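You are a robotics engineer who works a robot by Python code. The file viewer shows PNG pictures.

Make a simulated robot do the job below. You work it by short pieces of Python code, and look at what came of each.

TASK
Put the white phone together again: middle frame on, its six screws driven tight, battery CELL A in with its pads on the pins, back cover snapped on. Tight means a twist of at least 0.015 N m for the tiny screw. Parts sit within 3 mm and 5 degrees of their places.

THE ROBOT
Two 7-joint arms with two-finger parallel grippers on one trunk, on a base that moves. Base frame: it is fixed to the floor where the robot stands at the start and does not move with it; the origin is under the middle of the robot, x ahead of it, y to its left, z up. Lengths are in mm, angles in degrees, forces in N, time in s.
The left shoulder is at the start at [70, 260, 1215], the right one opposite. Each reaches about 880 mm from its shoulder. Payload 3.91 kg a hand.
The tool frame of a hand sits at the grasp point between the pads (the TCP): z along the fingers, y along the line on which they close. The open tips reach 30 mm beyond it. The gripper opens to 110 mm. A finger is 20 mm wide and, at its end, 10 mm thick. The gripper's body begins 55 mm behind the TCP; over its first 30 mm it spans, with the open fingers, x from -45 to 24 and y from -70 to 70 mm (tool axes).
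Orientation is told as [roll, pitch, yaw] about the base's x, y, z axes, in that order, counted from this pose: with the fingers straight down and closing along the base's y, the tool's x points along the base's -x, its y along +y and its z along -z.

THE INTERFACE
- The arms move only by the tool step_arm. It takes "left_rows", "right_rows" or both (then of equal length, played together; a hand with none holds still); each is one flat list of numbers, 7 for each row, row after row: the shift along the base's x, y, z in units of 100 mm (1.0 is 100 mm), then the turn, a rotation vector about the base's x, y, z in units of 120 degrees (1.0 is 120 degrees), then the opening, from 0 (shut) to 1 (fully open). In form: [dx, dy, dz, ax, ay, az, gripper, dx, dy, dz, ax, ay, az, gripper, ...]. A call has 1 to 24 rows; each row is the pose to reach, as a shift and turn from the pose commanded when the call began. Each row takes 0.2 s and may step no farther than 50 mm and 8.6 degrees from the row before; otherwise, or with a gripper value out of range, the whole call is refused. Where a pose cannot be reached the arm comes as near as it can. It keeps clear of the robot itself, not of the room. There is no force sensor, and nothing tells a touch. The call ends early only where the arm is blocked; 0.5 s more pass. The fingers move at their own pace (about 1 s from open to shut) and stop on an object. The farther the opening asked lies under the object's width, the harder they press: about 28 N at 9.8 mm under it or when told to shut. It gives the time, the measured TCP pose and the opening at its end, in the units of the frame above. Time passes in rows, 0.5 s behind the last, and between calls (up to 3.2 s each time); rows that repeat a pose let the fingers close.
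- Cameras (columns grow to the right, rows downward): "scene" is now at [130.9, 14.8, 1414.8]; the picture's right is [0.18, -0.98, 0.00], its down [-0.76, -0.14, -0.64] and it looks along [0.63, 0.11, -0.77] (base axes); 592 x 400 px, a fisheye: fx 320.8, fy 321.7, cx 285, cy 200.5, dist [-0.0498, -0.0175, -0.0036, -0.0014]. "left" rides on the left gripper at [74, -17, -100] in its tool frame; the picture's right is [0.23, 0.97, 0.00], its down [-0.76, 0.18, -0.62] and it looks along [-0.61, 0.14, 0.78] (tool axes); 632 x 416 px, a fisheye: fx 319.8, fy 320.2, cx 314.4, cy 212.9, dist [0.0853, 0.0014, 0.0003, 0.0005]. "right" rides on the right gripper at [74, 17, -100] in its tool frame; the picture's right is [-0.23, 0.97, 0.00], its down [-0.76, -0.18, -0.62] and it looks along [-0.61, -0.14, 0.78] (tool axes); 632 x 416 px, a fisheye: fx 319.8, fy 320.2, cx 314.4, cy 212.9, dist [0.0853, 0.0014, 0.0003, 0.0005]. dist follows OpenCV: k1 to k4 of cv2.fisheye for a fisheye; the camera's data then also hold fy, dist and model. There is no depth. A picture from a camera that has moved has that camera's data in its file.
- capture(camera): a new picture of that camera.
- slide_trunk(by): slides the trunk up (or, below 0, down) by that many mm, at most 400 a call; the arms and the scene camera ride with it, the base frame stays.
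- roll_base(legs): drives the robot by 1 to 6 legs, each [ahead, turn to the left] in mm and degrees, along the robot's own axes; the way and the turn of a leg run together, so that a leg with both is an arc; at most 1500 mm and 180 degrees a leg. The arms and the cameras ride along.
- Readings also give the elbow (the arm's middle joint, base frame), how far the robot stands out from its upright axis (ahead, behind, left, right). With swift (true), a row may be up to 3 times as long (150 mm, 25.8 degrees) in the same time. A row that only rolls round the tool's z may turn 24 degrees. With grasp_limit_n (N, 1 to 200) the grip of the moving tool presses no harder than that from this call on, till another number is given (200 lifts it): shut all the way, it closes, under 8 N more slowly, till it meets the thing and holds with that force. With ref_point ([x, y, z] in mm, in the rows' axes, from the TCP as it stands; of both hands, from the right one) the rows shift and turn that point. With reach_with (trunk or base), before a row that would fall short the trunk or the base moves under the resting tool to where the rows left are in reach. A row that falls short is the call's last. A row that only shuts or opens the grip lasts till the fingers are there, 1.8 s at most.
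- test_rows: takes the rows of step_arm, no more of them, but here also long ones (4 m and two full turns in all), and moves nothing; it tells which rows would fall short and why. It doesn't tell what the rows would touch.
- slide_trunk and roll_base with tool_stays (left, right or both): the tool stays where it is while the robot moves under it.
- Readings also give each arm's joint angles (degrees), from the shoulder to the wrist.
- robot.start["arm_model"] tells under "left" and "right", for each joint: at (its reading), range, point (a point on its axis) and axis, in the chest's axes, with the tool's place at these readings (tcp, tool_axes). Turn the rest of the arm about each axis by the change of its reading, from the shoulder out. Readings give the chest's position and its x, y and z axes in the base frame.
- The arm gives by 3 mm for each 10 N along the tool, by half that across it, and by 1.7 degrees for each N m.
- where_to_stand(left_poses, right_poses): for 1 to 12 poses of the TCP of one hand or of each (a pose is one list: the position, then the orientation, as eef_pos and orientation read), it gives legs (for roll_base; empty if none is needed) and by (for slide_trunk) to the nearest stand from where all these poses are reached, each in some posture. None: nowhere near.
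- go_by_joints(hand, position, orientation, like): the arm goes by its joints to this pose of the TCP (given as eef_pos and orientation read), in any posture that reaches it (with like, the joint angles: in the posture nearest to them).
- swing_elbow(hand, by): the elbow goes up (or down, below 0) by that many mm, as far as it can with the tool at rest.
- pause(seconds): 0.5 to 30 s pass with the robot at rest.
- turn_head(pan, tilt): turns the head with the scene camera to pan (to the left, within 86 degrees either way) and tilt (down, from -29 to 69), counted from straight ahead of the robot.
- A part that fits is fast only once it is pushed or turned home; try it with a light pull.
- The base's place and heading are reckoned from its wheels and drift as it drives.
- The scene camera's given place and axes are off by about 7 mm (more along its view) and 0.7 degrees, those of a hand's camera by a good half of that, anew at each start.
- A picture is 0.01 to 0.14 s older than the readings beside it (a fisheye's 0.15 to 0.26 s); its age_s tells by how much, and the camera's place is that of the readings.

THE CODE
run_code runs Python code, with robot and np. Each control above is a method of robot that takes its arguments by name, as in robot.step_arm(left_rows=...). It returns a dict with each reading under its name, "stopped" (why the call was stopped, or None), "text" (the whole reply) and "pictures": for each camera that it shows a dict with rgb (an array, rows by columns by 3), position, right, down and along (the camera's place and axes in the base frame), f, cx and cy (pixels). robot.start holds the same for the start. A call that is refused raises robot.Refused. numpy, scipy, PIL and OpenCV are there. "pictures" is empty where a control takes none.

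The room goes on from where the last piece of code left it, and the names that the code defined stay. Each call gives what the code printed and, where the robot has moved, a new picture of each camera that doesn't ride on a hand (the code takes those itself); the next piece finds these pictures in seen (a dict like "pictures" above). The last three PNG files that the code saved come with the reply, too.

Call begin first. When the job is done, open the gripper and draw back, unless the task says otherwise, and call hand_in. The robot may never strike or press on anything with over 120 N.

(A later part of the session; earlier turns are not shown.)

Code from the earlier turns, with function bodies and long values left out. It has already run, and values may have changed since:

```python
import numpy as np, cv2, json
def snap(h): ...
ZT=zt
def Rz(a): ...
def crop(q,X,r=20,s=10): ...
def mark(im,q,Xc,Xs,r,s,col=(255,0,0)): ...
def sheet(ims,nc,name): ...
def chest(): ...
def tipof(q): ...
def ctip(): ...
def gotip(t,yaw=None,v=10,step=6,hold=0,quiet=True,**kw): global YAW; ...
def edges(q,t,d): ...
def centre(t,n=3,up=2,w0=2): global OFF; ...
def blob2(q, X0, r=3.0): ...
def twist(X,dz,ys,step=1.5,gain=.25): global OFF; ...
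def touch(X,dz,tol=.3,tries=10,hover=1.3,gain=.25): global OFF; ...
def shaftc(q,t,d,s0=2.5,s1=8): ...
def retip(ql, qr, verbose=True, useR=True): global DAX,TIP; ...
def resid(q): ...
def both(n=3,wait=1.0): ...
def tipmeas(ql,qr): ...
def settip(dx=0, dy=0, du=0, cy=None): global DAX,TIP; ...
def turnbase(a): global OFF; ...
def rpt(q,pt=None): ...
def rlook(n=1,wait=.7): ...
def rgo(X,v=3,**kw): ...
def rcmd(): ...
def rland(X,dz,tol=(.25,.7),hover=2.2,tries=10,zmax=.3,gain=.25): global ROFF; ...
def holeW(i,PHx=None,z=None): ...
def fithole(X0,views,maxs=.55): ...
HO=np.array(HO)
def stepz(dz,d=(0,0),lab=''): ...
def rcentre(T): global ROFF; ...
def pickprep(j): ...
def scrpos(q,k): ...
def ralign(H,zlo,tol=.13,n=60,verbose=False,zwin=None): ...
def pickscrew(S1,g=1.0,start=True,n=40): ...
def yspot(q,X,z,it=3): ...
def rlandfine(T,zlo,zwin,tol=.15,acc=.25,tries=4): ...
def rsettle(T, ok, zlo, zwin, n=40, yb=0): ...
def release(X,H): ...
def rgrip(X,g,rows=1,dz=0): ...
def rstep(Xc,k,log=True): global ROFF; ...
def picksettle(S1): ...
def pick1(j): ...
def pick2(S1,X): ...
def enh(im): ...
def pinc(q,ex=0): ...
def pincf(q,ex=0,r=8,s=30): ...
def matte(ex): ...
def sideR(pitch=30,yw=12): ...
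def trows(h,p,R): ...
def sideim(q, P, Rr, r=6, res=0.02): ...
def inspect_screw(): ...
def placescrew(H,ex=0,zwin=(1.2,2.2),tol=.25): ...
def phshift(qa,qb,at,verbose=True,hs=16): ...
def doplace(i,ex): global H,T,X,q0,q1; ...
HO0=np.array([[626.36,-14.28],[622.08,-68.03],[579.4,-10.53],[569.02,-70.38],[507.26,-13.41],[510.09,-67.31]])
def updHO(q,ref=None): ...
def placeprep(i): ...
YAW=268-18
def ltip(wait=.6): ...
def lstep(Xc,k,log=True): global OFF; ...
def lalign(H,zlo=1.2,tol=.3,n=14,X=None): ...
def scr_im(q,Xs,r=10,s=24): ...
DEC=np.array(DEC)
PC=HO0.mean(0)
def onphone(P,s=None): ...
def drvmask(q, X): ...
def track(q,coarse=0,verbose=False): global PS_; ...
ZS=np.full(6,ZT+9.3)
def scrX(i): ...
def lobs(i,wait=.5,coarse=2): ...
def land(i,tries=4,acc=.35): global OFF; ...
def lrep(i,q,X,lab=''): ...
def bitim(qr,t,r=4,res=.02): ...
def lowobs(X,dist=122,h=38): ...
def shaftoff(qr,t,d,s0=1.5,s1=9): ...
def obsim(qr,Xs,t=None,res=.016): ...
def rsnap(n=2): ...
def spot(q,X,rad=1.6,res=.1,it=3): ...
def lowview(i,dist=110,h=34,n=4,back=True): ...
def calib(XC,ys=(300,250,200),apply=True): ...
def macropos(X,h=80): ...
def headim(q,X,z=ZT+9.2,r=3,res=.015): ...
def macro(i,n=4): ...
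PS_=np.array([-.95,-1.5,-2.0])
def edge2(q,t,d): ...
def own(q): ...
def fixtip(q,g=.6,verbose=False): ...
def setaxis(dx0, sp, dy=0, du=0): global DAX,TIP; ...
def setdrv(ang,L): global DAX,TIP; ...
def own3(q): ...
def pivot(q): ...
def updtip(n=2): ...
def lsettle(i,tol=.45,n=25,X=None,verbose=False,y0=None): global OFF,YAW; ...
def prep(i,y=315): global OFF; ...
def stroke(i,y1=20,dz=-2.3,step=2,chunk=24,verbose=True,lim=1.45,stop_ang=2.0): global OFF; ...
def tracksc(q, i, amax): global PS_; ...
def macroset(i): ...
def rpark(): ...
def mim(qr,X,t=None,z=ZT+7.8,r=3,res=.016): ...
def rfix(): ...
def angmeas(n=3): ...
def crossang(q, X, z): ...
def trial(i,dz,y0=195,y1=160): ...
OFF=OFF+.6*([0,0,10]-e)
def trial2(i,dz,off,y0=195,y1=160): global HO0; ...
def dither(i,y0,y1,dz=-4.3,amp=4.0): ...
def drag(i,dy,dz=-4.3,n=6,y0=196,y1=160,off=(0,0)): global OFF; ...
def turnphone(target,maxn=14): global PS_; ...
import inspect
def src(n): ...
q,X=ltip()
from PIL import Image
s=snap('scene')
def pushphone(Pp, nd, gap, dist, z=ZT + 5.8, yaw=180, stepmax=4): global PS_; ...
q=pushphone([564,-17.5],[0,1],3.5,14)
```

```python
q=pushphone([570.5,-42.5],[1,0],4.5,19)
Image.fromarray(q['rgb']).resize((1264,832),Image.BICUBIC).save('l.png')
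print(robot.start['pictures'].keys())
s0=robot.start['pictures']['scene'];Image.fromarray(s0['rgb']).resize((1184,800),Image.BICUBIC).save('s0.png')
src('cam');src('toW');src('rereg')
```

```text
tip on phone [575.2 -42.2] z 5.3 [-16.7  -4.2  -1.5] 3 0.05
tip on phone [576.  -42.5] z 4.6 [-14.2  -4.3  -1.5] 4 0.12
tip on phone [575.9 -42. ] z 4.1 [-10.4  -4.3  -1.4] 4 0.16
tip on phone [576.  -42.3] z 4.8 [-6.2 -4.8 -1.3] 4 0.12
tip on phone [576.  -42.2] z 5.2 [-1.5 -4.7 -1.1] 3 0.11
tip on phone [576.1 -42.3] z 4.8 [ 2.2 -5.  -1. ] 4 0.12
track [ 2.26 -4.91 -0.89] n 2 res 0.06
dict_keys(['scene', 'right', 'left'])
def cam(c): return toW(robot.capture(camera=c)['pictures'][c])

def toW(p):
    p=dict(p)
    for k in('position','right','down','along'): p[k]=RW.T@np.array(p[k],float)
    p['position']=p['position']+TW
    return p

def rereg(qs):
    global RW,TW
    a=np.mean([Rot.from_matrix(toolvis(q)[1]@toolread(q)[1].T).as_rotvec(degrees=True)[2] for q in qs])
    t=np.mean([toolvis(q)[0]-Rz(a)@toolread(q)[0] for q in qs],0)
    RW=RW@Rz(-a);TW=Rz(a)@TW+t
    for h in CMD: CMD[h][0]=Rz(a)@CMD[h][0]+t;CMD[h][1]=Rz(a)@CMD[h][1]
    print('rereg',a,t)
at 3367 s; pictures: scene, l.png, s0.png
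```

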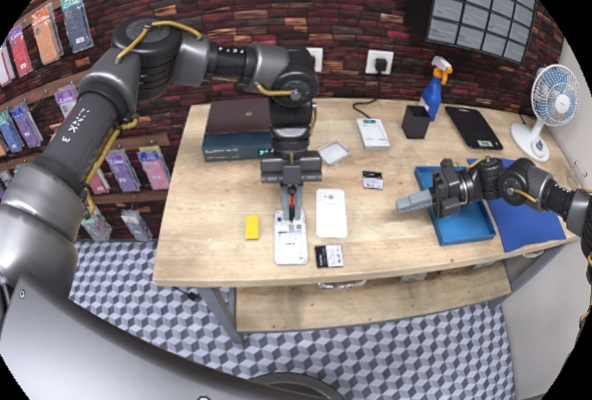

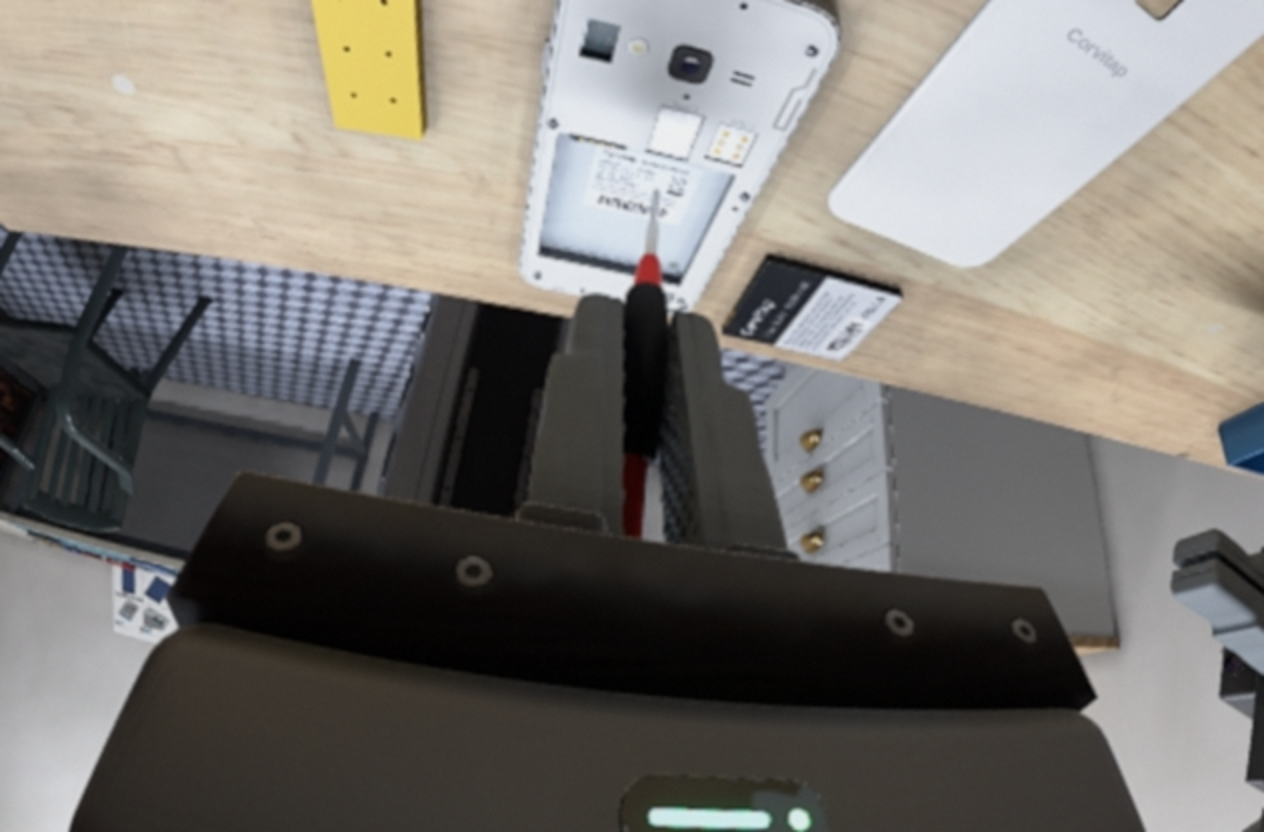

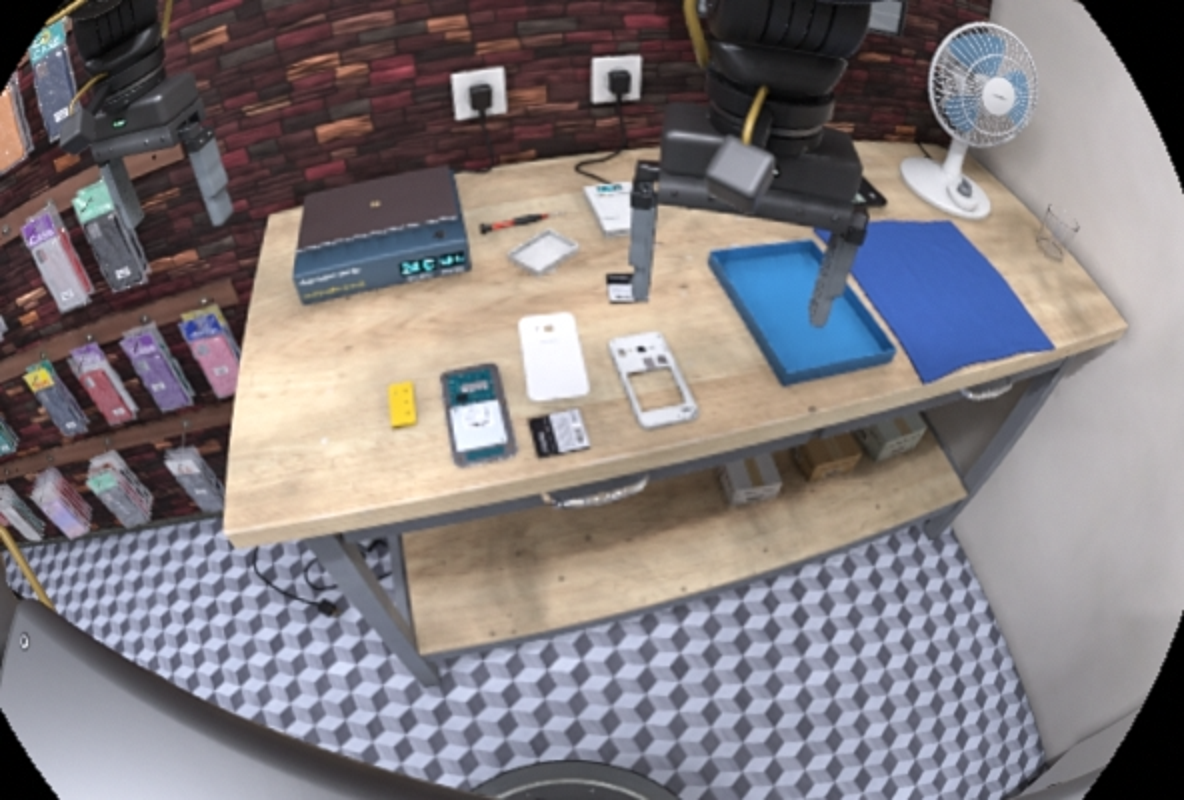

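```python
import time
HO[:,:2]=onphone(HO0)
def dostroke(i,dz=-2.5,chunk=18,y=315,y1=20):
    t0=time.time()
    prep(i,y=y);L,res=stroke(i,y1=y1,chunk=chunk,dz=dz);L=np.array(L)
    if res=='done' and len(L)>=8: ZS[i]=ZT+np.median(L[-8:,3])
    print('screw',i,res,'ZS %.2f'%(ZS[i]-ZT),'PS',PS_.round(1),'YAW',YAW,'wall %.0f'%(time.time()-t0));return L,res
gotip(scrX(1)+[0,0,14]+OFF,250,v=20,step=4)
L,res=dostroke(1)
```

```text
tip updated 0.21 0.17 angle 27.6
settled 7 [-0.07  0.16  0.29] z 9.29
 312 hand [0.17 0.09] P [ 0.39 -0.05] z 9.33 ang -1.01 piv 0.22 4 188
 294 hand [ 0.16 -0.65] P [ 0.2  -0.72] z 9.14 ang -1.01 piv 0.04 4 131
 276 hand [ 0.2  -0.57] P [ 0.3  -0.62] z 9.05 ang -0.94 piv 0.10 5 95
 258 hand [ 0.23 -0.39] P [ 0.22 -0.49] z 9.05 ang -0.91 piv -0.01 6 74
 240 hand [ 0.68 -0.39] P [ 0.78 -0.52] z 9.37 ang -0.98 piv 0.10 6 90
 222 hand [ 0.7  -0.04] P [ 0.81 -0.15] z 9.30 ang -1.09 piv 0.11 4 135
 204 hand [ 0.76 -0.15] P [ 0.64 -0.06] z 9.21 ang -1.13 piv -0.12 3 170
 186 hand [ 0.78 -0.14] P [ 0.55 -0.24] z 9.13 ang -1.18 piv -0.23 3 153
 168 hand [ 0.74 -0.16] P [ 0.46 -0.31] z 9.07 ang -1.19 piv -0.28 3 175
 150 hand [ 0.84 -0.36] P [ 0.6  -0.44] z 9.11 ang -1.65 piv -0.23 3 200
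 132 hand [-0.3  -0.46] P [ 0.11 -0.35] z 9.20 ang -1.05 piv 0.40 3 200
 114 hand [ 0.1  -0.61] P [ 0.51 -0.53] z 9.11 ang -1.59 piv 0.41 3 126
  96 hand [ 0.27 -0.38] P [ 0.07 -0.13] z 8.92 ang -1.15 piv -0.20 5 109
track [ 1.9  -4.66 -1.38] n 5 res 0.83
  78 hand [ 0.66 -1.05] P [ 0.6  -0.88] z 9.60 ang -1.38 piv -0.07 5 75
  60 hand [ 0.1  -0.55] P [ 0.18 -0.36] z 9.26 ang -1.49 piv 0.08 4 99
  42 hand [ 0.04 -0.4 ] P [ 0.03 -0.28] z 9.05 ang -1.50 piv -0.01 6 122
  24 hand [ 0.06 -0.26] P [-0.03 -0.31] z 9.00 ang -1.52 piv -0.08 4 138
  20 hand [ 0.1  -0.26] P [ 0.05 -0.3 ] z 9.00 ang -1.52 piv -0.05 4 154
screw 1 done turned 292 z med 9.12 ang -0.99 -> -1.52 piv -0.05
screw 1 done ZS 9.08 PS [ 2.3 -4.1 -1.5] YAW 20 wall 160
at 3431 s; pictures: scene
```

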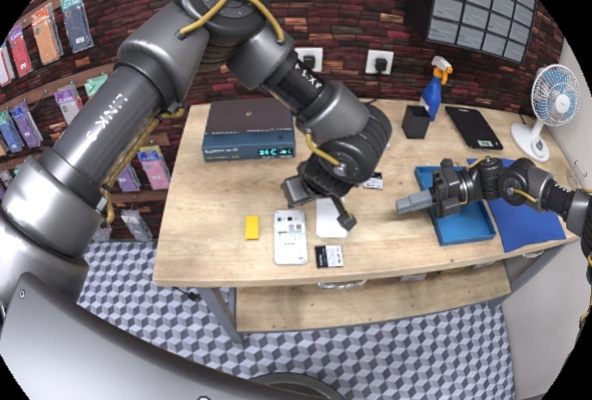

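```python
LOG={i:[] for i in range(6)};LOG[1].append(L)
for k in range(2):
    L,res=dostroke(1,dz=-2.6,chunk=24);LOG[1].append(L)
    if res!='done': break
```

```text
tip updated 0.28 -0.0 angle 27.9
settled 8 [-0.4   0.22  0.06] z 9.13
 316 hand [ 0.4  -0.05] P [ 0.44 -0.23] z 9.06 ang -1.52 piv 0.04 3 199
 292 hand [ 0.16 -0.07] P [ 0.25 -0.22] z 8.87 ang -1.47 piv 0.10 4 131
track [ 2.54 -4.64 -1.44] n 5 res 0.57
 268 hand [-0.08  0.17] P [ 0.02 -0.07] z 8.59 ang -1.44 piv 0.10 5 84
track [ 2.57 -4.62 -1.51] n 6 res 0.56
 244 hand [0.67 0.32] P [0.54 0.06] z 8.81 ang -1.51 piv -0.13 6 80
 220 hand [ 1.24 -0.26] P [ 1.02 -0.42] z 8.98 ang -1.58 piv -0.22 5 141
 196 hand [ 1.23 -0.28] P [ 0.71 -0.31] z 8.81 ang -1.71 piv -0.52 3 168
 172 hand [ 0.98 -0.45] P [ 0.67 -0.53] z 8.89 ang -1.63 piv -0.31 3 163
 148 hand [0.77 0.06] P [0.65 0.14] z 8.80 ang -1.81 piv -0.13 3 195
 124 hand [-0.48 -0.21] P [-0.06  0.22] z 8.90 ang -1.56 piv 0.42 3 171
 100 hand [ 0.28 -0.28] P [-0.23  0.06] z 8.68 ang -1.62 piv -0.50 5 111
  76 hand [ 0.79 -0.4 ] P [ 0.13 -0.2 ] z 9.09 ang -1.66 piv -0.65 5 74
  52 hand [ 0.16 -0.41] P [-0.13  0.16] z 8.89 ang -1.96 piv -0.29 5 108
  28 hand [ 0.15 -0.17] P [-0.21 -0.01] z 8.73 ang -1.89 piv -0.36 5 139
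  20 hand [ 0.24 -0.05] P [-0.26  0.1 ] z 8.70 ang -1.78 piv -0.50 4 161
screw 1 done turned 296 z med 8.84 ang -1.37 -> -1.78 piv -0.50
screw 1 done ZS 8.85 PS [ 2.6 -3.6 -1.8] YAW 20 wall 149
settled 3 [-0.06  0.05  0.07] z 8.92
 315 hand [ 0.04 -0.06] P [-0.09 -0.12] z 8.83 ang -1.67 piv -0.14 4 192
 291 hand [ 0.35 -0.72] P [ 0.03 -0.74] z 8.55 ang -1.72 piv -0.31 4 121
 267 hand [-0.15 -0.35] P [-0.65 -0.34] z 8.28 ang -1.74 piv -0.50 5 82
 243 hand [ 0.15 -0.33] P [-0.19 -0.34] z 8.52 ang -1.85 piv -0.34 6 76
 219 hand [ 1.18 -0.15] P [-0.01 -0.29] z 8.53 ang -1.96 piv -1.19 5 150
 195 hand [ 1.   -0.29] P [-0.33 -0.27] z 8.35 ang -1.94 piv -1.33 3 168
 171 hand [ 0.96 -0.29] P [-0.35 -0.3 ] z 8.33 ang -2.08 piv -1.31 3 160
 147 hand [ 0.59 -0.3 ] P [-0.41 -0.14] z 8.41 ang -1.76 piv -1.00 3 187
 123 hand [-0.74 -0.86] P [-0.43 -0.27] z 8.58 ang -2.25 piv 0.30 3 160
  99 hand [-0.24 -0.93] P [-0.59 -0.49] z 8.35 ang -2.43 piv -0.35 6 109
  75 hand [ 0.12 -0.9 ] P [-0.41 -0.6 ] z 8.57 ang -2.28 piv -0.52 4 75
  51 hand [ 0.02 -0.72] P [-0.35 -0.2 ] z 8.56 ang -2.50 piv -0.36 6 118
  27 hand [-0.42 -0.03] P [-0.95  0.18] z 8.37 ang -2.47 piv -0.53 5 142
  20 hand [-0.34 -0.04] P [-1.03  0.19] z 8.37 ang -2.46 piv -0.69 4 150
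screw 1 done turned 295 z med 8.47 ang -1.74 -> -2.46 piv -0.69
screw 1 done ZS 8.39 PS [ 2.6 -3.5 -2.5] YAW 20 wall 122
at 3564 s; pictures: scene
```

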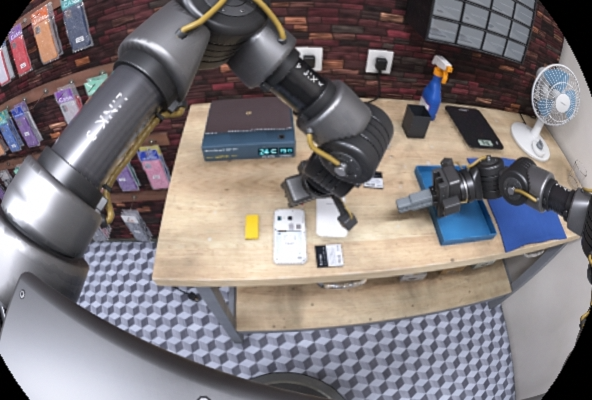

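```python
for k in range(2):
    L,res=dostroke(1,dz=-2.6,chunk=24);LOG[1].append(L)
    if res!='done': break
```

```text
tip updated -0.25 -0.13 angle 27.6
settled 3 [ 0.24 -0.13  0.16] z 8.55
 317 hand [-0.1  -0.01] P [-0.48 -0.02] z 8.38 ang -2.40 piv -0.38 3 190
 293 hand [ 0.12 -0.09] P [-0.55 -0.08] z 8.17 ang -2.33 piv -0.67 4 127
track [ 2.55 -3.76 -2.32] n 5 res 0.74
 269 hand [-0.18 -0.01] P [-1.28  0.07] z 7.56 ang -2.32 piv -1.10 5 85
track [ 2.37 -3.83 -2.19] n 6 res 0.53
 245 hand [0.43 0.01] P [-0.7 -0. ] z 7.94 ang -2.19 piv -1.13 6 77
 221 hand [1.1  0.01] P [-0.18 -0.01] z 8.22 ang -2.25 piv -1.28 5 136
 197 hand [ 1.19 -0.03] P [-0.55  0.07] z 7.99 ang -2.32 piv -1.74 3 168
 173 hand [ 1.11 -0.14] P [-0.3   0.08] z 8.08 ang -2.45 piv -1.41 3 157
 149 hand [1.15 0.31] P [-0.17  0.52] z 8.10 ang -1.99 piv -1.32 2 194
 125 hand [0.8  0.05] P [0.44 0.77] z 8.25 ang -1.79 piv -0.36 3 160
track [ 2.1  -2.85 -1.95] n 4 res 0.55
 101 hand [ 1.12 -0.12] P [0.57 0.73] z 8.08 ang -1.95 piv -0.55 4 115
track [ 2.4  -3.34 -2.09] n 5 res 0.64
  77 hand [ 0.87 -0.33] P [-0.18  0.56] z 8.07 ang -2.09 piv -1.05 5 75
  53 hand [ 1.02 -0.4 ] P [-0.08  0.54] z 8.12 ang -2.42 piv -1.10 5 110
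  29 hand [ 0.83 -0.28] P [-0.29  0.45] z 7.96 ang -2.45 piv -1.12 5 144
  20 hand [ 0.81 -0.19] P [-0.41  0.46] z 7.90 ang -2.47 piv -1.21 4 143
screw 1 done turned 297 z med 8.08 ang -2.45 -> -2.47 piv -1.21
screw 1 done ZS 8.08 PS [ 2.8 -2.8 -2.5] YAW 20 wall 135
tip updated -0.94 -0.24 angle 26.7
settled 9 [ 0.18  0.09 -0.09] z 7.99
 312 hand [-0.05  0.14] P [-0.26  0.47] z 7.88 ang -2.47 piv -0.21 4 192
 288 hand [-0.29  0.09] P [-0.52  0.44] z 7.63 ang -2.36 piv -0.24 4 130
track [ 2.58 -3.3  -2.3 ] n 6 res 0.66
 264 hand [-0.39  0.17] P [-0.76  0.62] z 7.44 ang -2.30 piv -0.38 6 82
 240 hand [0.69 0.79] P [0.58 1.21] z 7.95 ang -2.36 piv -0.11 6 92
 216 hand [0.96 0.63] P [0.53 1.14] z 7.82 ang -2.47 piv -0.44 6 156
 192 hand [1.04 0.73] P [0.41 1.26] z 7.66 ang -2.55 piv -0.63 4 180
 168 hand [0.86 0.56] P [0.43 1.1 ] z 7.72 ang -2.29 piv -0.43 3 185
 144 hand [1.09 0.32] P [0.93 1.  ] z 7.81 ang -2.80 piv -0.16 3 206
 120 hand [0.89 0.31] P [0.63 1.01] z 7.70 ang -1.86 piv -0.27 3 161
  96 hand [ 0.92 -0.14] P [0.29 0.82] z 7.56 ang -2.42 piv -0.62 5 115
  72 hand [ 1.03 -0.33] P [0.38 0.54] z 7.92 ang -2.42 piv -0.65 4 78
  48 hand [ 0.87 -0.31] P [0.26 0.64] z 7.68 ang -2.51 piv -0.61 6 123
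  24 hand [ 0.98 -0.24] P [-0.18  0.29] z 7.43 ang -2.50 piv -1.16 5 152
  20 hand [ 0.87 -0.19] P [-0.14  0.29] z 7.47 ang -2.61 piv -1.01 4 162
screw 1 done turned 292 z med 7.69 ang -2.48 -> -2.61 piv -1.01
screw 1 done ZS 7.69 PS [ 3.  -1.9 -2.6] YAW 20 wall 151
at 3699 s; pictures: scene
```

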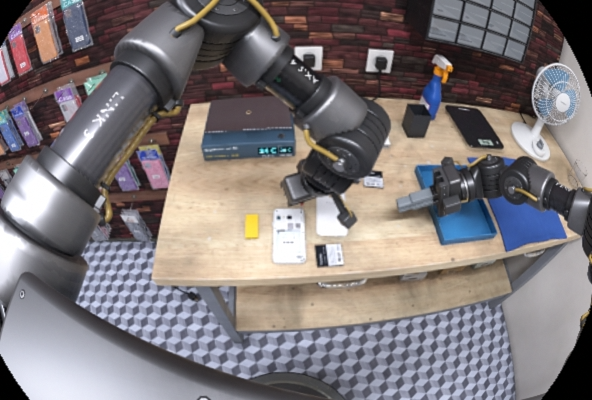

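```python
gotip(scrX(1)+[0,0,9]+OFF,190,v=15,step=5)
macroset(1);q,X,e=lobs(1,coarse=3);updtip(2)
qf=rlook(4);c=crossang(qf,scrX(1),ZS[1]);print('cross',c,'rel',(c[0]-PS_[2])%90)
ims=[headim(qf,scrX(1),z=ZS[1],r=3,res=.012)]
gotip(scrX(1)+[0,0,1.5]+OFF);q,X,e=lobs(1);qr=rlook(4);print(e)
ims.append(mim(qr,scrX(1),X,z=ZS[1],r=3,res=.012))
ims.append(crop(qr,scrX(1),r=50,s=5))
sheet(ims,3,'m.png');gotip(scrX(1)+[0,0,7]+OFF)
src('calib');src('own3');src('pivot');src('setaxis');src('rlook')
```

```text
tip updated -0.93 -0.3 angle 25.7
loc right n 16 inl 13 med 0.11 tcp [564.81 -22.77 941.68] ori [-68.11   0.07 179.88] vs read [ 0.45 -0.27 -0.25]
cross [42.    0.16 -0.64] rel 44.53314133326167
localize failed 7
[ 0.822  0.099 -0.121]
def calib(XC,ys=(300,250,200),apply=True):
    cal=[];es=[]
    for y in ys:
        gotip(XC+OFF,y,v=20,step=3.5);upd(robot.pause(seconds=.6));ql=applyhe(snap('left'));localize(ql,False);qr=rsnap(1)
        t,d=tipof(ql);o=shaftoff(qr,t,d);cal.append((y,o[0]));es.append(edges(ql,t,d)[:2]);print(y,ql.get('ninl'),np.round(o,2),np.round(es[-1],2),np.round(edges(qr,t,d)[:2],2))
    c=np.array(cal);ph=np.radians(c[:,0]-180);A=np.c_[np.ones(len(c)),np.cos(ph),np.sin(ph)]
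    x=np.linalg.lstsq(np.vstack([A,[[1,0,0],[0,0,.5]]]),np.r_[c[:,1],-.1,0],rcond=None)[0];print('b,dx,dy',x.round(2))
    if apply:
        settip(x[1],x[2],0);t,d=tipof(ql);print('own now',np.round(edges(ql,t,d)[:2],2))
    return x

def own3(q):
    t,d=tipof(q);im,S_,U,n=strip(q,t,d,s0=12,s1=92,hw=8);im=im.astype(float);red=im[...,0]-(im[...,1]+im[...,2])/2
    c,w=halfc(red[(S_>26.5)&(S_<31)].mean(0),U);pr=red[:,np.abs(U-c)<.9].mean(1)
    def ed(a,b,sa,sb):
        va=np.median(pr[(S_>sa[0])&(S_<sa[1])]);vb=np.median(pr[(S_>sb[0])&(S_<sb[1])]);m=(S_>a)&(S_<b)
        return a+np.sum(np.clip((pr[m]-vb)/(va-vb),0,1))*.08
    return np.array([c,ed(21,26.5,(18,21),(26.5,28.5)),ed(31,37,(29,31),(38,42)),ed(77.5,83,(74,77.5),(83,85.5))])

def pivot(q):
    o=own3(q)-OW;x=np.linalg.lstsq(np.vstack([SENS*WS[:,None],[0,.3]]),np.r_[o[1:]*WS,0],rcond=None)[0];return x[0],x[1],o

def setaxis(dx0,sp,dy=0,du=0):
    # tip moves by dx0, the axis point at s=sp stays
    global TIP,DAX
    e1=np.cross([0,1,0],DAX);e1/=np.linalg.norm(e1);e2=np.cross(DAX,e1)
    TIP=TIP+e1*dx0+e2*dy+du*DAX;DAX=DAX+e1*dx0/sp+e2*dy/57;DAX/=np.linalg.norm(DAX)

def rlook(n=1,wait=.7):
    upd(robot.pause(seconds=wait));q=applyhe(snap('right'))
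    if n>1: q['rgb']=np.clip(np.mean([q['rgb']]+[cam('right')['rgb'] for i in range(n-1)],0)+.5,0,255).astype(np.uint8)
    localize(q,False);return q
at 3713 s; pictures: scene, m.png
```

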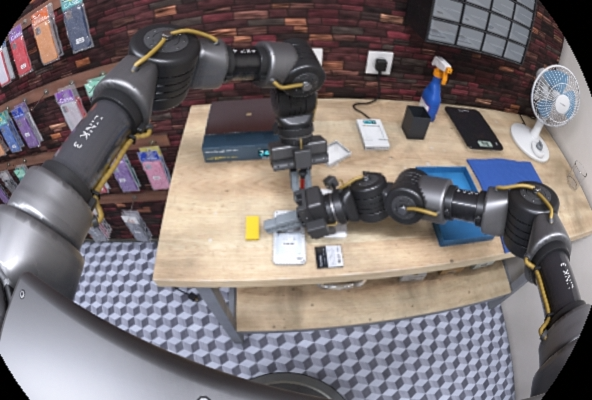

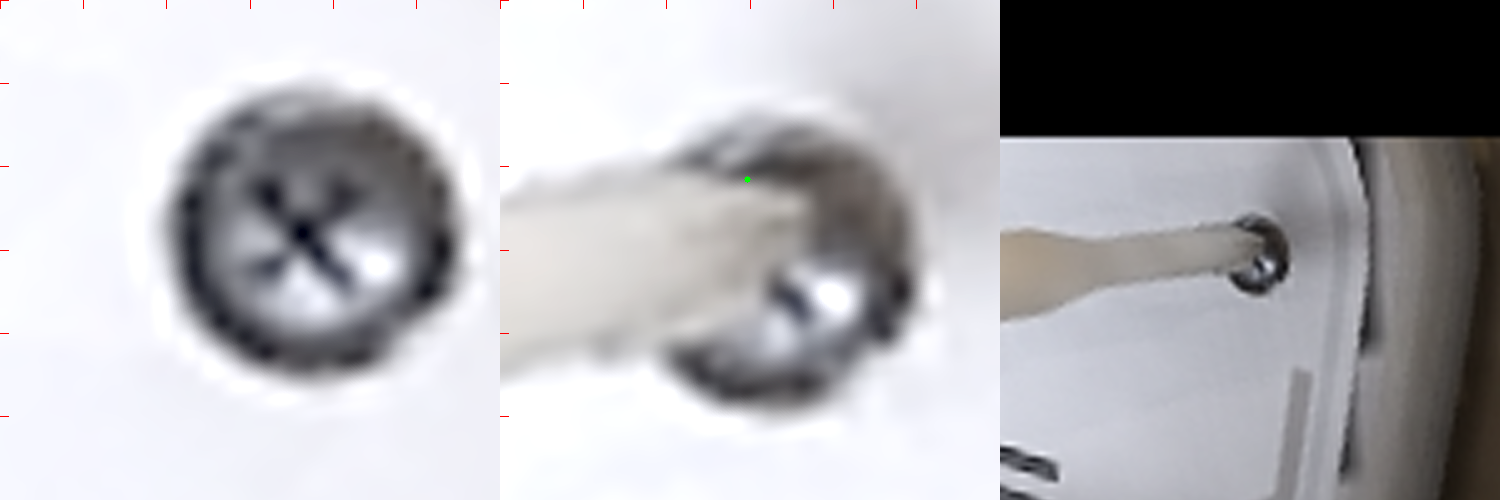

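```python
qf=trial(1,-3.2);sheet([headim(qf,scrX(1),z=ZS[1],r=3,res=.012)],1,'m.png')
```

```text
settled 1 [-0.06  0.4  -0.12] z 7.57
loc right n 12 inl 8 med 0.22 tcp [563.53 -22.04 941.5 ] ori [ -68.13    0.01 -179.93] vs read [-1.16  0.93 -0.54]
dz -3.2 twist 35 P [[-0.2, 0.14], [-0.32, -0.02], [-0.15, -0.07]] cross [8.   0.   0.04] rel 10.79225180915526
at 3725 s; pictures: scene, m.png
```

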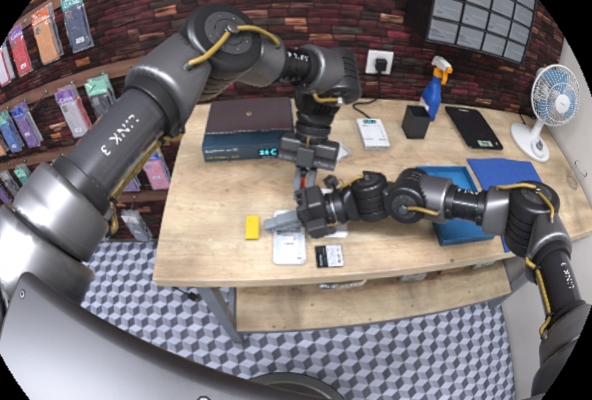

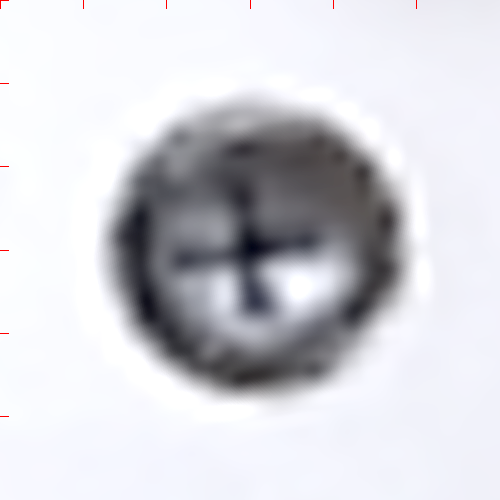

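```python
rpark()
L,res=dostroke(1,dz=-3.3,chunk=24);LOG[1].append(L)
def check(i,dz=-4.3,n=1):
    gotip(scrX(i)+[0,0,9]+OFF,190,v=15,step=5)
    macroset(i);q,X,e=lobs(i,coarse=3)
    qf=rlook(4);c=crossang(qf,scrX(i),ZS[i]);print('cross',c,'rel %.1f'%((c[0]-PS_[2])%90))
    ims=[headim(qf,scrX(i),z=ZS[i],r=3,res=.012)]
    for k in range(n):
        qf=trial(i,dz);ims.append(headim(qf,scrX(i),z=ZS[i],r=3,res=.012))
    sheet(ims,3,'m.png')
if res=='done': check(1)
```

```text
settled 2 [-0.36  0.25 -0.16] z 7.53
 315 hand [ 0.4  -0.07] P [0.44 0.16] z 7.41 ang -2.66 piv 0.04 4 194
 291 hand [ 0.23 -0.18] P [0.36 0.01] z 7.21 ang -2.68 piv 0.13 4 144
track [ 3.   -2.74 -2.66] n 6 res 0.54
 267 hand [ 0.11 -0.14] P [0.16 0.18] z 7.04 ang -2.66 piv 0.05 6 87
 243 hand [ 0.4  -0.18] P [0.48 0.11] z 7.30 ang -2.72 piv 0.09 6 89
 219 hand [ 1.04 -0.11] P [0.85 0.31] z 7.31 ang -2.90 piv -0.19 6 159
 195 hand [ 1.17 -0.37] P [0.89 0.25] z 7.25 ang -2.95 piv -0.28 3 195
 171 hand [ 0.92 -0.58] P [0.65 0.03] z 7.23 ang -3.06 piv -0.27 3 201
 147 hand [ 1.02 -0.74] P [ 0.77 -0.05] z 7.16 ang -3.19 piv -0.25 2 210
 123 hand [ 0.67 -0.89] P [ 0.52 -0.19] z 7.12 ang -3.03 piv -0.15 3 168
  99 hand [ 0.52 -0.86] P [0.69 0.06] z 7.20 ang -2.61 piv 0.17 3 120
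track [ 2.4  -1.88 -3.09] n 4 res 0.54
  75 hand [ 0.56 -1.28] P [ 0.76 -0.42] z 7.73 ang -3.09 piv 0.20 4 79
  51 hand [ 0.13 -0.92] P [0.46 0.02] z 7.35 ang -2.88 piv 0.33 6 111
  27 hand [-0.23 -0.69] P [ 0.11 -0.09] z 7.14 ang -2.81 piv 0.34 5 166
  20 hand [-0.25 -0.62] P [ 0.17 -0.1 ] z 7.16 ang -2.83 piv 0.42 4 170
screw 1 done turned 295 z med 7.22 ang -2.62 -> -2.83 piv 0.42
screw 1 done ZS 7.18 PS [ 2.7 -1.4 -2.8] YAW 20 wall 127
loc right n 20 inl 15 med 0.12 tcp [563.76 -22.71 940.92] ori [-68.04   0.03 179.98] vs read [0.41 0.37 0.64]
cross [77.    0.2  -0.16] rel 79.7
tip updated 0.63 0.01 angle 26.4
track [ 2.58 -1.5  -2.72] n 4 res 0.68
settled 6 [ 0.28 -0.1   0.14] z 7.31
loc right n 10 inl 8 med 0.14 tcp [562.81 -21.87 940.85] ori [-67.99  -0.15 179.95] vs read [-0.28  0.32 -0.03]
dz -4.3 twist 35 P [[0.25, 0.5], [0.01, 0.77], [0.28, 0.5]] cross [65.   -0.28  0.04] rel 67.90663485237252
at 3812 s; pictures: scene, m.png
```

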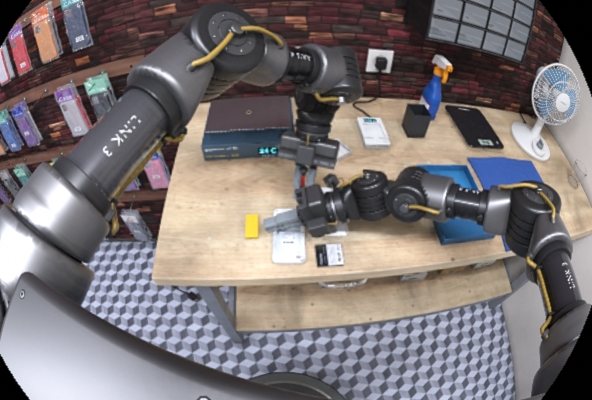

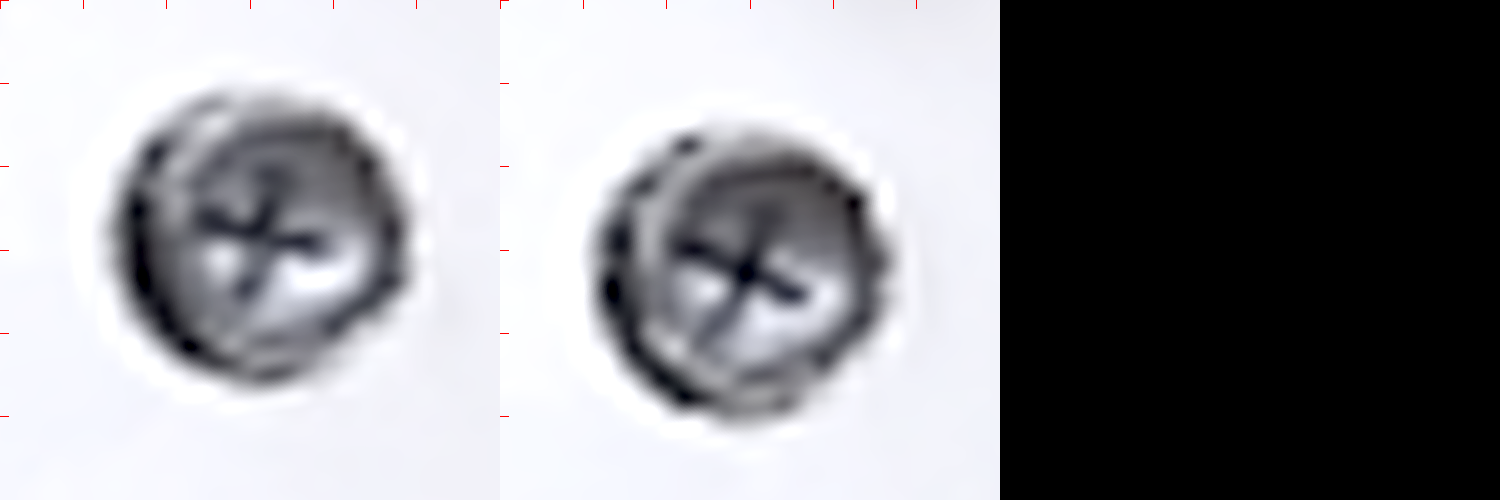

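```python
ims=[]
for dz in (-4.6,-5.0):
    qf=trial(1,dz);ims.append(headim(qf,scrX(1),z=ZS[1],r=3,res=.012))
sheet(ims,3,'m.png');print(PS_)
```

```text
tip updated 0.99 0.15 angle 27.4
settled 9 [-0.48  0.07  0.27] z 7.45
loc right n 11 inl 8 med 0.13 tcp [562.83 -21.97 940.92] ori [-68.03  -0.14 179.99] vs read [-0.26  0.11  0.39]
dz -4.6 twist 35 P [[-0.54, 0.15], [-1.03, 0.31], [-0.38, 0.4]] cross [64.   -0.08  0.04] rel 67.26141617729375
settled 3 [-0.24 -0.15  0.48] z 7.66
loc right n 10 inl 7 med 0.18 tcp [562.96 -22.06 940.95] ori [-67.99  -0.11 179.95] vs read [0.28 0.78 0.32]
dz -5.0 twist 35 P [[-0.22, 0.38], [-0.57, 0.28], [-0.27, 0.52]] cross [63.  -0.2  0. ] rel 66.39633953235592
[ 2.356 -1.565 -3.396]
at 3849 s; pictures: scene, m.png
```

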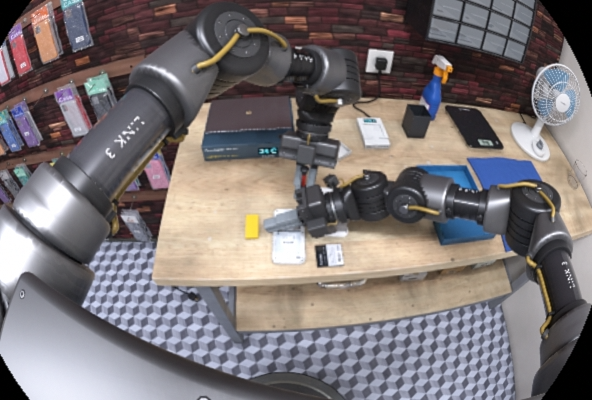

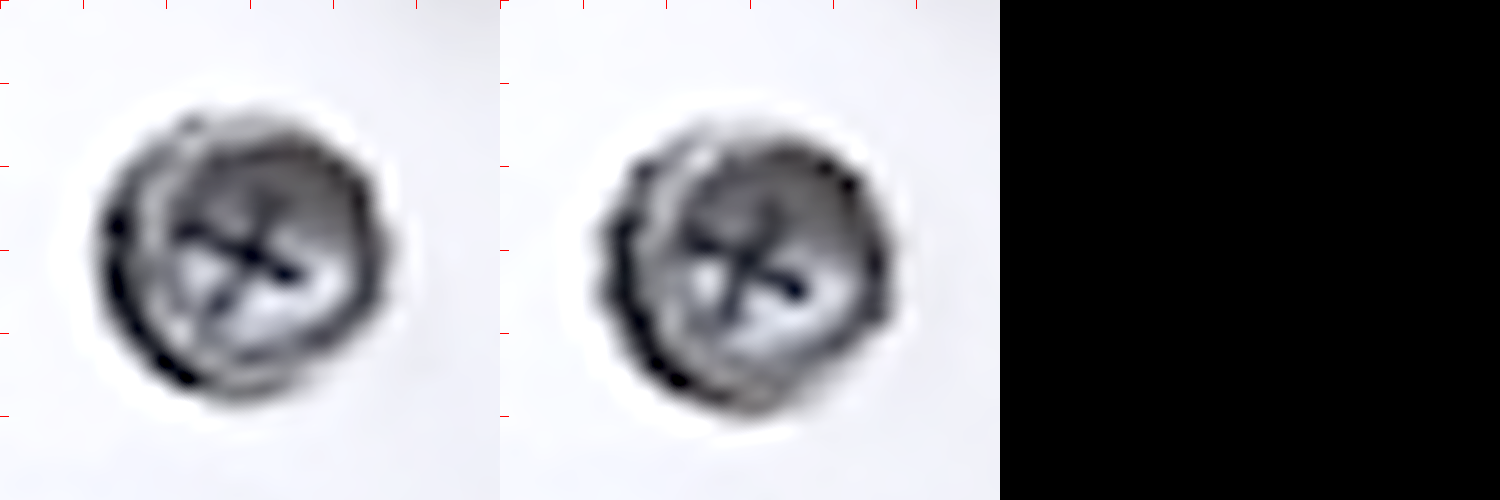

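```python
rpark();TURN={i:0 for i in range(6)}
def dostroke(i,dz=-2.6,chunk=24,y=315,y1=20,verbose=False):
    t0=time.time()
    prep(i,y=y);ya=YAW;L,res=stroke(i,y1=y1,chunk=chunk,dz=dz,verbose=verbose);L=np.array(L);TURN[i]+=ya-YAW;LOG[i].append(L)
    if res=='done' and len(L)>=8: ZS[i]=ZT+np.median(L[-8:,3])
    print('  Px',np.round(L[:,1],1).tolist());print('  Py',np.round(L[:,2],1).tolist());print('  z ',np.round(L[:,3],1).tolist())
    print('screw',i,res,'turn',TURN[i],'ZS %.2f'%(ZS[i]-ZT),'PS',PS_.round(1),'YAW',YAW,'wall %.0f'%(time.time()-t0));return L,res
gotip(ctip()+[0,0,6]);gotip(scrX(2)+[0,0,14]+OFF,250,v=20,step=4)
L,res=dostroke(2,dz=-2.5,chunk=18,verbose=True)
```

```text
tip updated -0.25 -0.08 angle 27.1
settled 5 [-0.04 -0.12 -0.26] z 8.74
track [ 2.91 -1.54 -3.57] n 3 res 0.56
 315 hand [ 0.03 -0.16] P [-0.08  0.16] z 8.34 ang -3.57 piv -0.11 3 190
 297 hand [ 0.32 -0.42] P [ 0.39 -0.09] z 8.39 ang -3.81 piv 0.07 3 160
track [ 2.87 -2.09 -3.78] n 4 res 0.66
 279 hand [ 0.2  -0.57] P [ 0.28 -0.37] z 8.39 ang -3.78 piv 0.07 4 127
 261 hand [0.29 0.37] P [0.16 0.53] z 8.58 ang -3.34 piv -0.14 5 117
 243 hand [0.86 0.08] P [0.97 0.37] z 8.78 ang -3.21 piv 0.11 4 144
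 225 hand [ 0.85 -0.14] P [0.74 0.11] z 8.71 ang -3.30 piv -0.11 4 145
 207 hand [ 0.53 -0.14] P [0.37 0.15] z 8.64 ang -3.46 piv -0.17 4 174
 189 hand [ 0.5  -0.09] P [0.19 0.17] z 8.50 ang -3.52 piv -0.31 4 211
 171 hand [ 0.64 -0.16] P [0.31 0.24] z 8.56 ang -3.47 piv -0.33 4 236
track [ 2.27 -1.69 -3.59] n 5 res 0.55
 153 hand [0.48 0.04] P [0.19 0.48] z 8.51 ang -3.59 piv -0.29 5 186
 135 hand [ 0.43 -0.01] P [0.2  0.32] z 8.53 ang -3.56 piv -0.23 4 179
 117 hand [ 0.6  -0.23] P [0.44 0.26] z 8.73 ang -3.41 piv -0.16 5 140
  99 hand [ 0.55 -0.42] P [0.48 0.66] z 8.67 ang -3.50 piv -0.07 5 127
  81 hand [ 0.66 -0.61] P [0.47 0.06] z 8.65 ang -3.57 piv -0.19 5 125
  63 hand [ 0.56 -0.59] P [ 0.32 -0.25] z 8.60 ang -3.61 piv -0.25 5 164
  45 hand [ 0.09 -0.32] P [-0.27 -0.04] z 8.53 ang -3.71 piv -0.36 4 195
  27 hand [ 0.18 -0.29] P [-0.14  0.3 ] z 8.39 ang -3.74 piv -0.31 3 174
  20 hand [ 0.19 -0.28] P [-0.14  0.23] z 8.40 ang -3.69 piv -0.33 3 184
screw 2 done turned 295 z med 8.55 ang -3.41 -> -3.69 piv -0.33
  Px [-0.1, 0.4, 0.3, 0.2, 1.0, 0.7, 0.4, 0.2, 0.3, 0.2, 0.2, 0.4, 0.5, 0.5, 0.3, -0.3, -0.1, -0.1]
  Py [0.2, -0.1, -0.4, 0.5, 0.4, 0.1, 0.2, 0.2, 0.2, 0.5, 0.3, 0.3, 0.7, 0.1, -0.2, -0.0, 0.3, 0.2]
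  z  [8.3, 8.4, 8.4, 8.6, 8.8, 8.7, 8.6, 8.5, 8.6, 8.5, 8.5, 8.7, 8.7, 8.7, 8.6, 8.5, 8.4, 8.4]
screw 2 done turn 295 ZS 8.57 PS [ 2.5 -1.2 -3.7] YAW 20 wall 146
at 3914 s; pictures: scene
```

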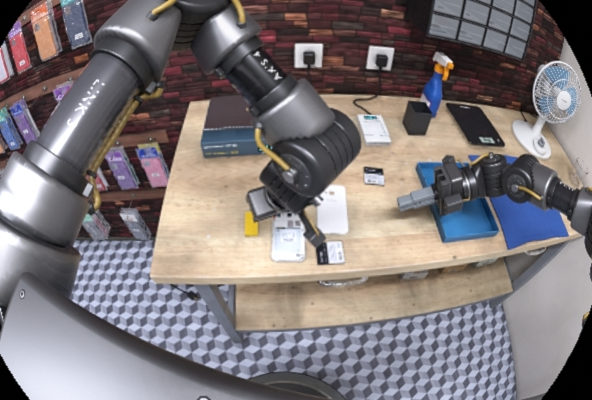

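```python
for k in range(3):
    L,res=dostroke(2)
    if res!='done': break
```

```text
tip updated -0.18 -0.22 angle 26.9
settled 1 [ 0.14 -0.38 -0.03] z 8.54
track [ 2.86 -1.11 -3.75] n 4 res 0.53
track [ 2.4  -1.43 -3.54] n 5 res 0.5
screw 2 done turned 295 z med 8.19 ang -3.72 -> -3.93 piv 0.17
  Px [-0.5, 0.3, 0.6, 1.2, 1.0, 0.9, 0.7, 0.6, 1.0, 0.9, 0.9, 0.8, 0.6, 0.4]
  Py [0.0, 0.2, 0.9, 0.7, 0.6, 0.4, 0.4, 0.4, 0.3, 0.8, 0.3, -0.1, 0.5, 0.5]
  z  [8.0, 8.0, 8.1, 8.4, 8.3, 8.2, 8.2, 8.2, 8.4, 8.4, 8.4, 8.3, 8.1, 8.0]
screw 2 done turn 590 ZS 8.25 PS [ 2.5 -0.4 -3.9] YAW 20 wall 121
tip updated 0.27 -0.13 angle 27.2
settled 19 [ 0.24  0.05 -0.4 ] z 7.85
track [ 2.49 -0.86 -3.89] n 5 res 0.51
screw 2 done turned 293 z med 7.94 ang -4.11 -> -4.25 piv -0.01
  Px [-0.1, -0.6, 0.3, 1.1, 0.8, 0.2, 0.6, 0.5, 0.8, 0.8, 0.7, 0.5, 0.4, 0.3]
  Py [0.6, -0.3, 0.9, 0.6, 0.7, 0.5, 0.6, 0.6, 0.5, 0.6, 0.1, -0.1, 0.2, 0.2]
  z  [7.9, 7.7, 7.7, 8.2, 8.1, 7.9, 8.0, 7.9, 8.1, 8.1, 8.1, 7.9, 7.8, 7.8]
screw 2 done turn 883 ZS 7.99 PS [ 2.5 -0.3 -4.3] YAW 20 wall 196
settled 2 [-0.04 -0.14 -0.48] z 7.51
track [ 2.37 -0.65 -4.26] n 5 res 0.62
screw 2 done turned 296 z med 7.57 ang -4.52 -> -4.70 piv -0.13
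  Px [0.2, 0.7, -0.4, 0.5, 0.3, 0.1, 0.4, 0.4, 0.6, 0.8, 0.7, 0.5, 0.0, 0.4]
  Py [0.3, -0.3, 1.1, 0.6, 0.4, 0.5, 0.3, 0.6, 0.3, 1.1, 0.6, 0.0, 0.8, 0.7]
  z  [7.4, 7.5, 7.5, 7.7, 7.7, 7.5, 7.6, 7.5, 7.8, 7.8, 7.8, 7.6, 7.5, 7.4]
screw 2 done turn 1179 ZS 7.62 PS [ 2.6  0.3 -4.7] YAW 20 wall 130
at 4120 s; pictures: scene
```

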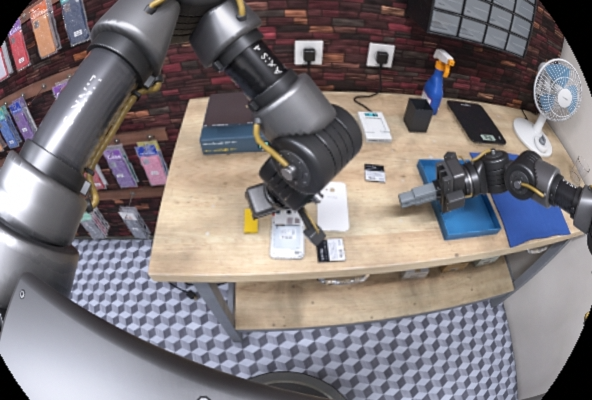

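```python
for k in range(2):
    L,res=dostroke(2,dz=-2.8)
    if res!='done': break
if res=='done':
    L,res=dostroke(2,dz=-4.3,y1=190)
    check(2,dz=-4.8)
print(chest())
```

```text
tip updated -0.11 -0.21 angle 27.1
settled 5 [-0.07  0.38 -0.29] z 7.34
track [ 2.79  0.24 -4.86] n 3 res 0.51
track [ 2.63 -0.11 -4.56] n 5 res 0.61
screw 2 off turned 216 z med 7.30 ang -4.84 -> -4.71 piv 0.27
  Px [0.2, 0.1, 0.2, 1.0, 0.9, 0.8, 0.9, 0.7, 1.1, 1.1]
  Py [0.7, 0.3, 1.2, 0.8, 0.7, 0.8, 0.7, 0.8, 0.8, 1.2]
  z  [7.2, 7.0, 7.2, 7.5, 7.4, 7.3, 7.3, 7.2, 7.4, 7.4]
screw 2 off turn 1395 ZS 7.62 PS [ 2.5  0.4 -4.7] YAW 97 wall 116
(array([  81.919,    0.128, 1247.175]), array([[ 0.952,  0.307, -0.   ],
       [-0.307,  0.952, -0.   ],
       [ 0.   ,  0.   ,  1.   ]]))
at 4175 s; pictures: scene
```

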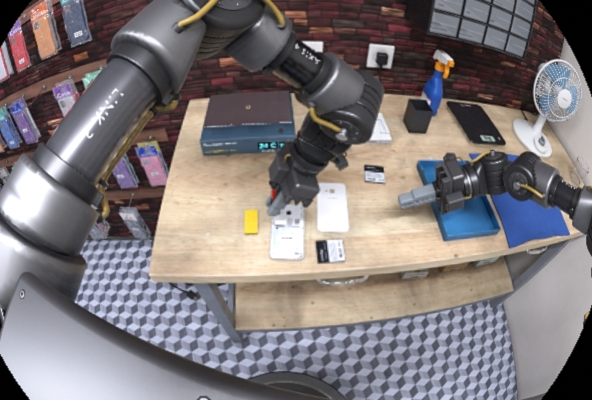

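```python
ZS[2]=ZT+7.3
gotip(scrX(2)+[0,0,9]+OFF,180,v=15,step=5)
macroset(2);q,X,e=lobs(2,coarse=3);updtip(2)
qf=rlook(4);c=crossang(qf,scrX(2),ZT+8);print('cross',c,'rel',(c[0]-PS_[2])%90)
ims=[headim(qf,scrX(2),z=ZT+8,r=3,res=.012)]
prep(2,y=180);gotip(scrX(2)+[0,0,-1.5]+OFF);q,X,e=lobs(2);qr=rlook(4);print(e,pivot(q))
ims.append(mim(qr,scrX(2),X,z=ZT+8,r=3,res=.012))
ims.append(crop(qr,scrX(2),r=50,s=5))
print('shaftoff',shaftoff(qr,*tipof(q)),edges(qr,*tipof(q)))
sheet(ims,3,'m.png');gotip(scrX(2)+[0,0,7]+OFF)
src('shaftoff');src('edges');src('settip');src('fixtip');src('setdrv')
```

```text
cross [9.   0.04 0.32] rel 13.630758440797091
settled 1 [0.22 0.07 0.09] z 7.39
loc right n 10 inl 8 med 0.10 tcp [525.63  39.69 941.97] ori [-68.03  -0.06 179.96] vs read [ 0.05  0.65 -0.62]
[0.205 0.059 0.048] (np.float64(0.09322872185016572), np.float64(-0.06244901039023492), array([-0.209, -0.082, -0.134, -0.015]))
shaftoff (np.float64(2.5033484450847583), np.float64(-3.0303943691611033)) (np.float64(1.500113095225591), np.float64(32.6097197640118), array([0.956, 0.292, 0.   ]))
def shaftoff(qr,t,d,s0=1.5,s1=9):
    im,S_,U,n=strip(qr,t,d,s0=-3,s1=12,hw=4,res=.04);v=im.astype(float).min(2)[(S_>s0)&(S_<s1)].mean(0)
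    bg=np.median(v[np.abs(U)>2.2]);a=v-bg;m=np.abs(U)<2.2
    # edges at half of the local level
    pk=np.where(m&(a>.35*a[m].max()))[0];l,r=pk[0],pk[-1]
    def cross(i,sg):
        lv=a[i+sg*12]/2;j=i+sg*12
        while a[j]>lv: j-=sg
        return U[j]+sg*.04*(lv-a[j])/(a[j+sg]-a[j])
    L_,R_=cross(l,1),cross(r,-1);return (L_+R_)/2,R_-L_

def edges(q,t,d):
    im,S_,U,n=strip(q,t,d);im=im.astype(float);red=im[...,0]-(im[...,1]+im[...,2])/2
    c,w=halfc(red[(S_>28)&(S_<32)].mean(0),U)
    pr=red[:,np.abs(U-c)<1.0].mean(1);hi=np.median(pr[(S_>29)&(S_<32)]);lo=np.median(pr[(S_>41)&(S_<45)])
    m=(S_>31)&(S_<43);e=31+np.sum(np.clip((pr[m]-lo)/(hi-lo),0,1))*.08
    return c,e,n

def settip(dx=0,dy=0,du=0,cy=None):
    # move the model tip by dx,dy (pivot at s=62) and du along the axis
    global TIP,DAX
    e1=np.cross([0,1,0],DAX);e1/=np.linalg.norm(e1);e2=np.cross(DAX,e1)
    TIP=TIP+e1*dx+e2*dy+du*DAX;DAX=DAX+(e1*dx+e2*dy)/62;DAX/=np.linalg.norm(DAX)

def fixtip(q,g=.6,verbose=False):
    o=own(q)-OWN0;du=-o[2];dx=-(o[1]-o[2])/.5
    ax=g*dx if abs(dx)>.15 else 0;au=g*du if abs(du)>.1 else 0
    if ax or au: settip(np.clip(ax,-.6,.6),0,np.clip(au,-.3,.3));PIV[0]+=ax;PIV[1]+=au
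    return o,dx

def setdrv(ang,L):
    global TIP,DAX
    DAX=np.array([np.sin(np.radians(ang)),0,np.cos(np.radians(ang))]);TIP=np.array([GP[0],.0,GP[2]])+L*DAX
at 4188 s; pictures: scene, m.png
```

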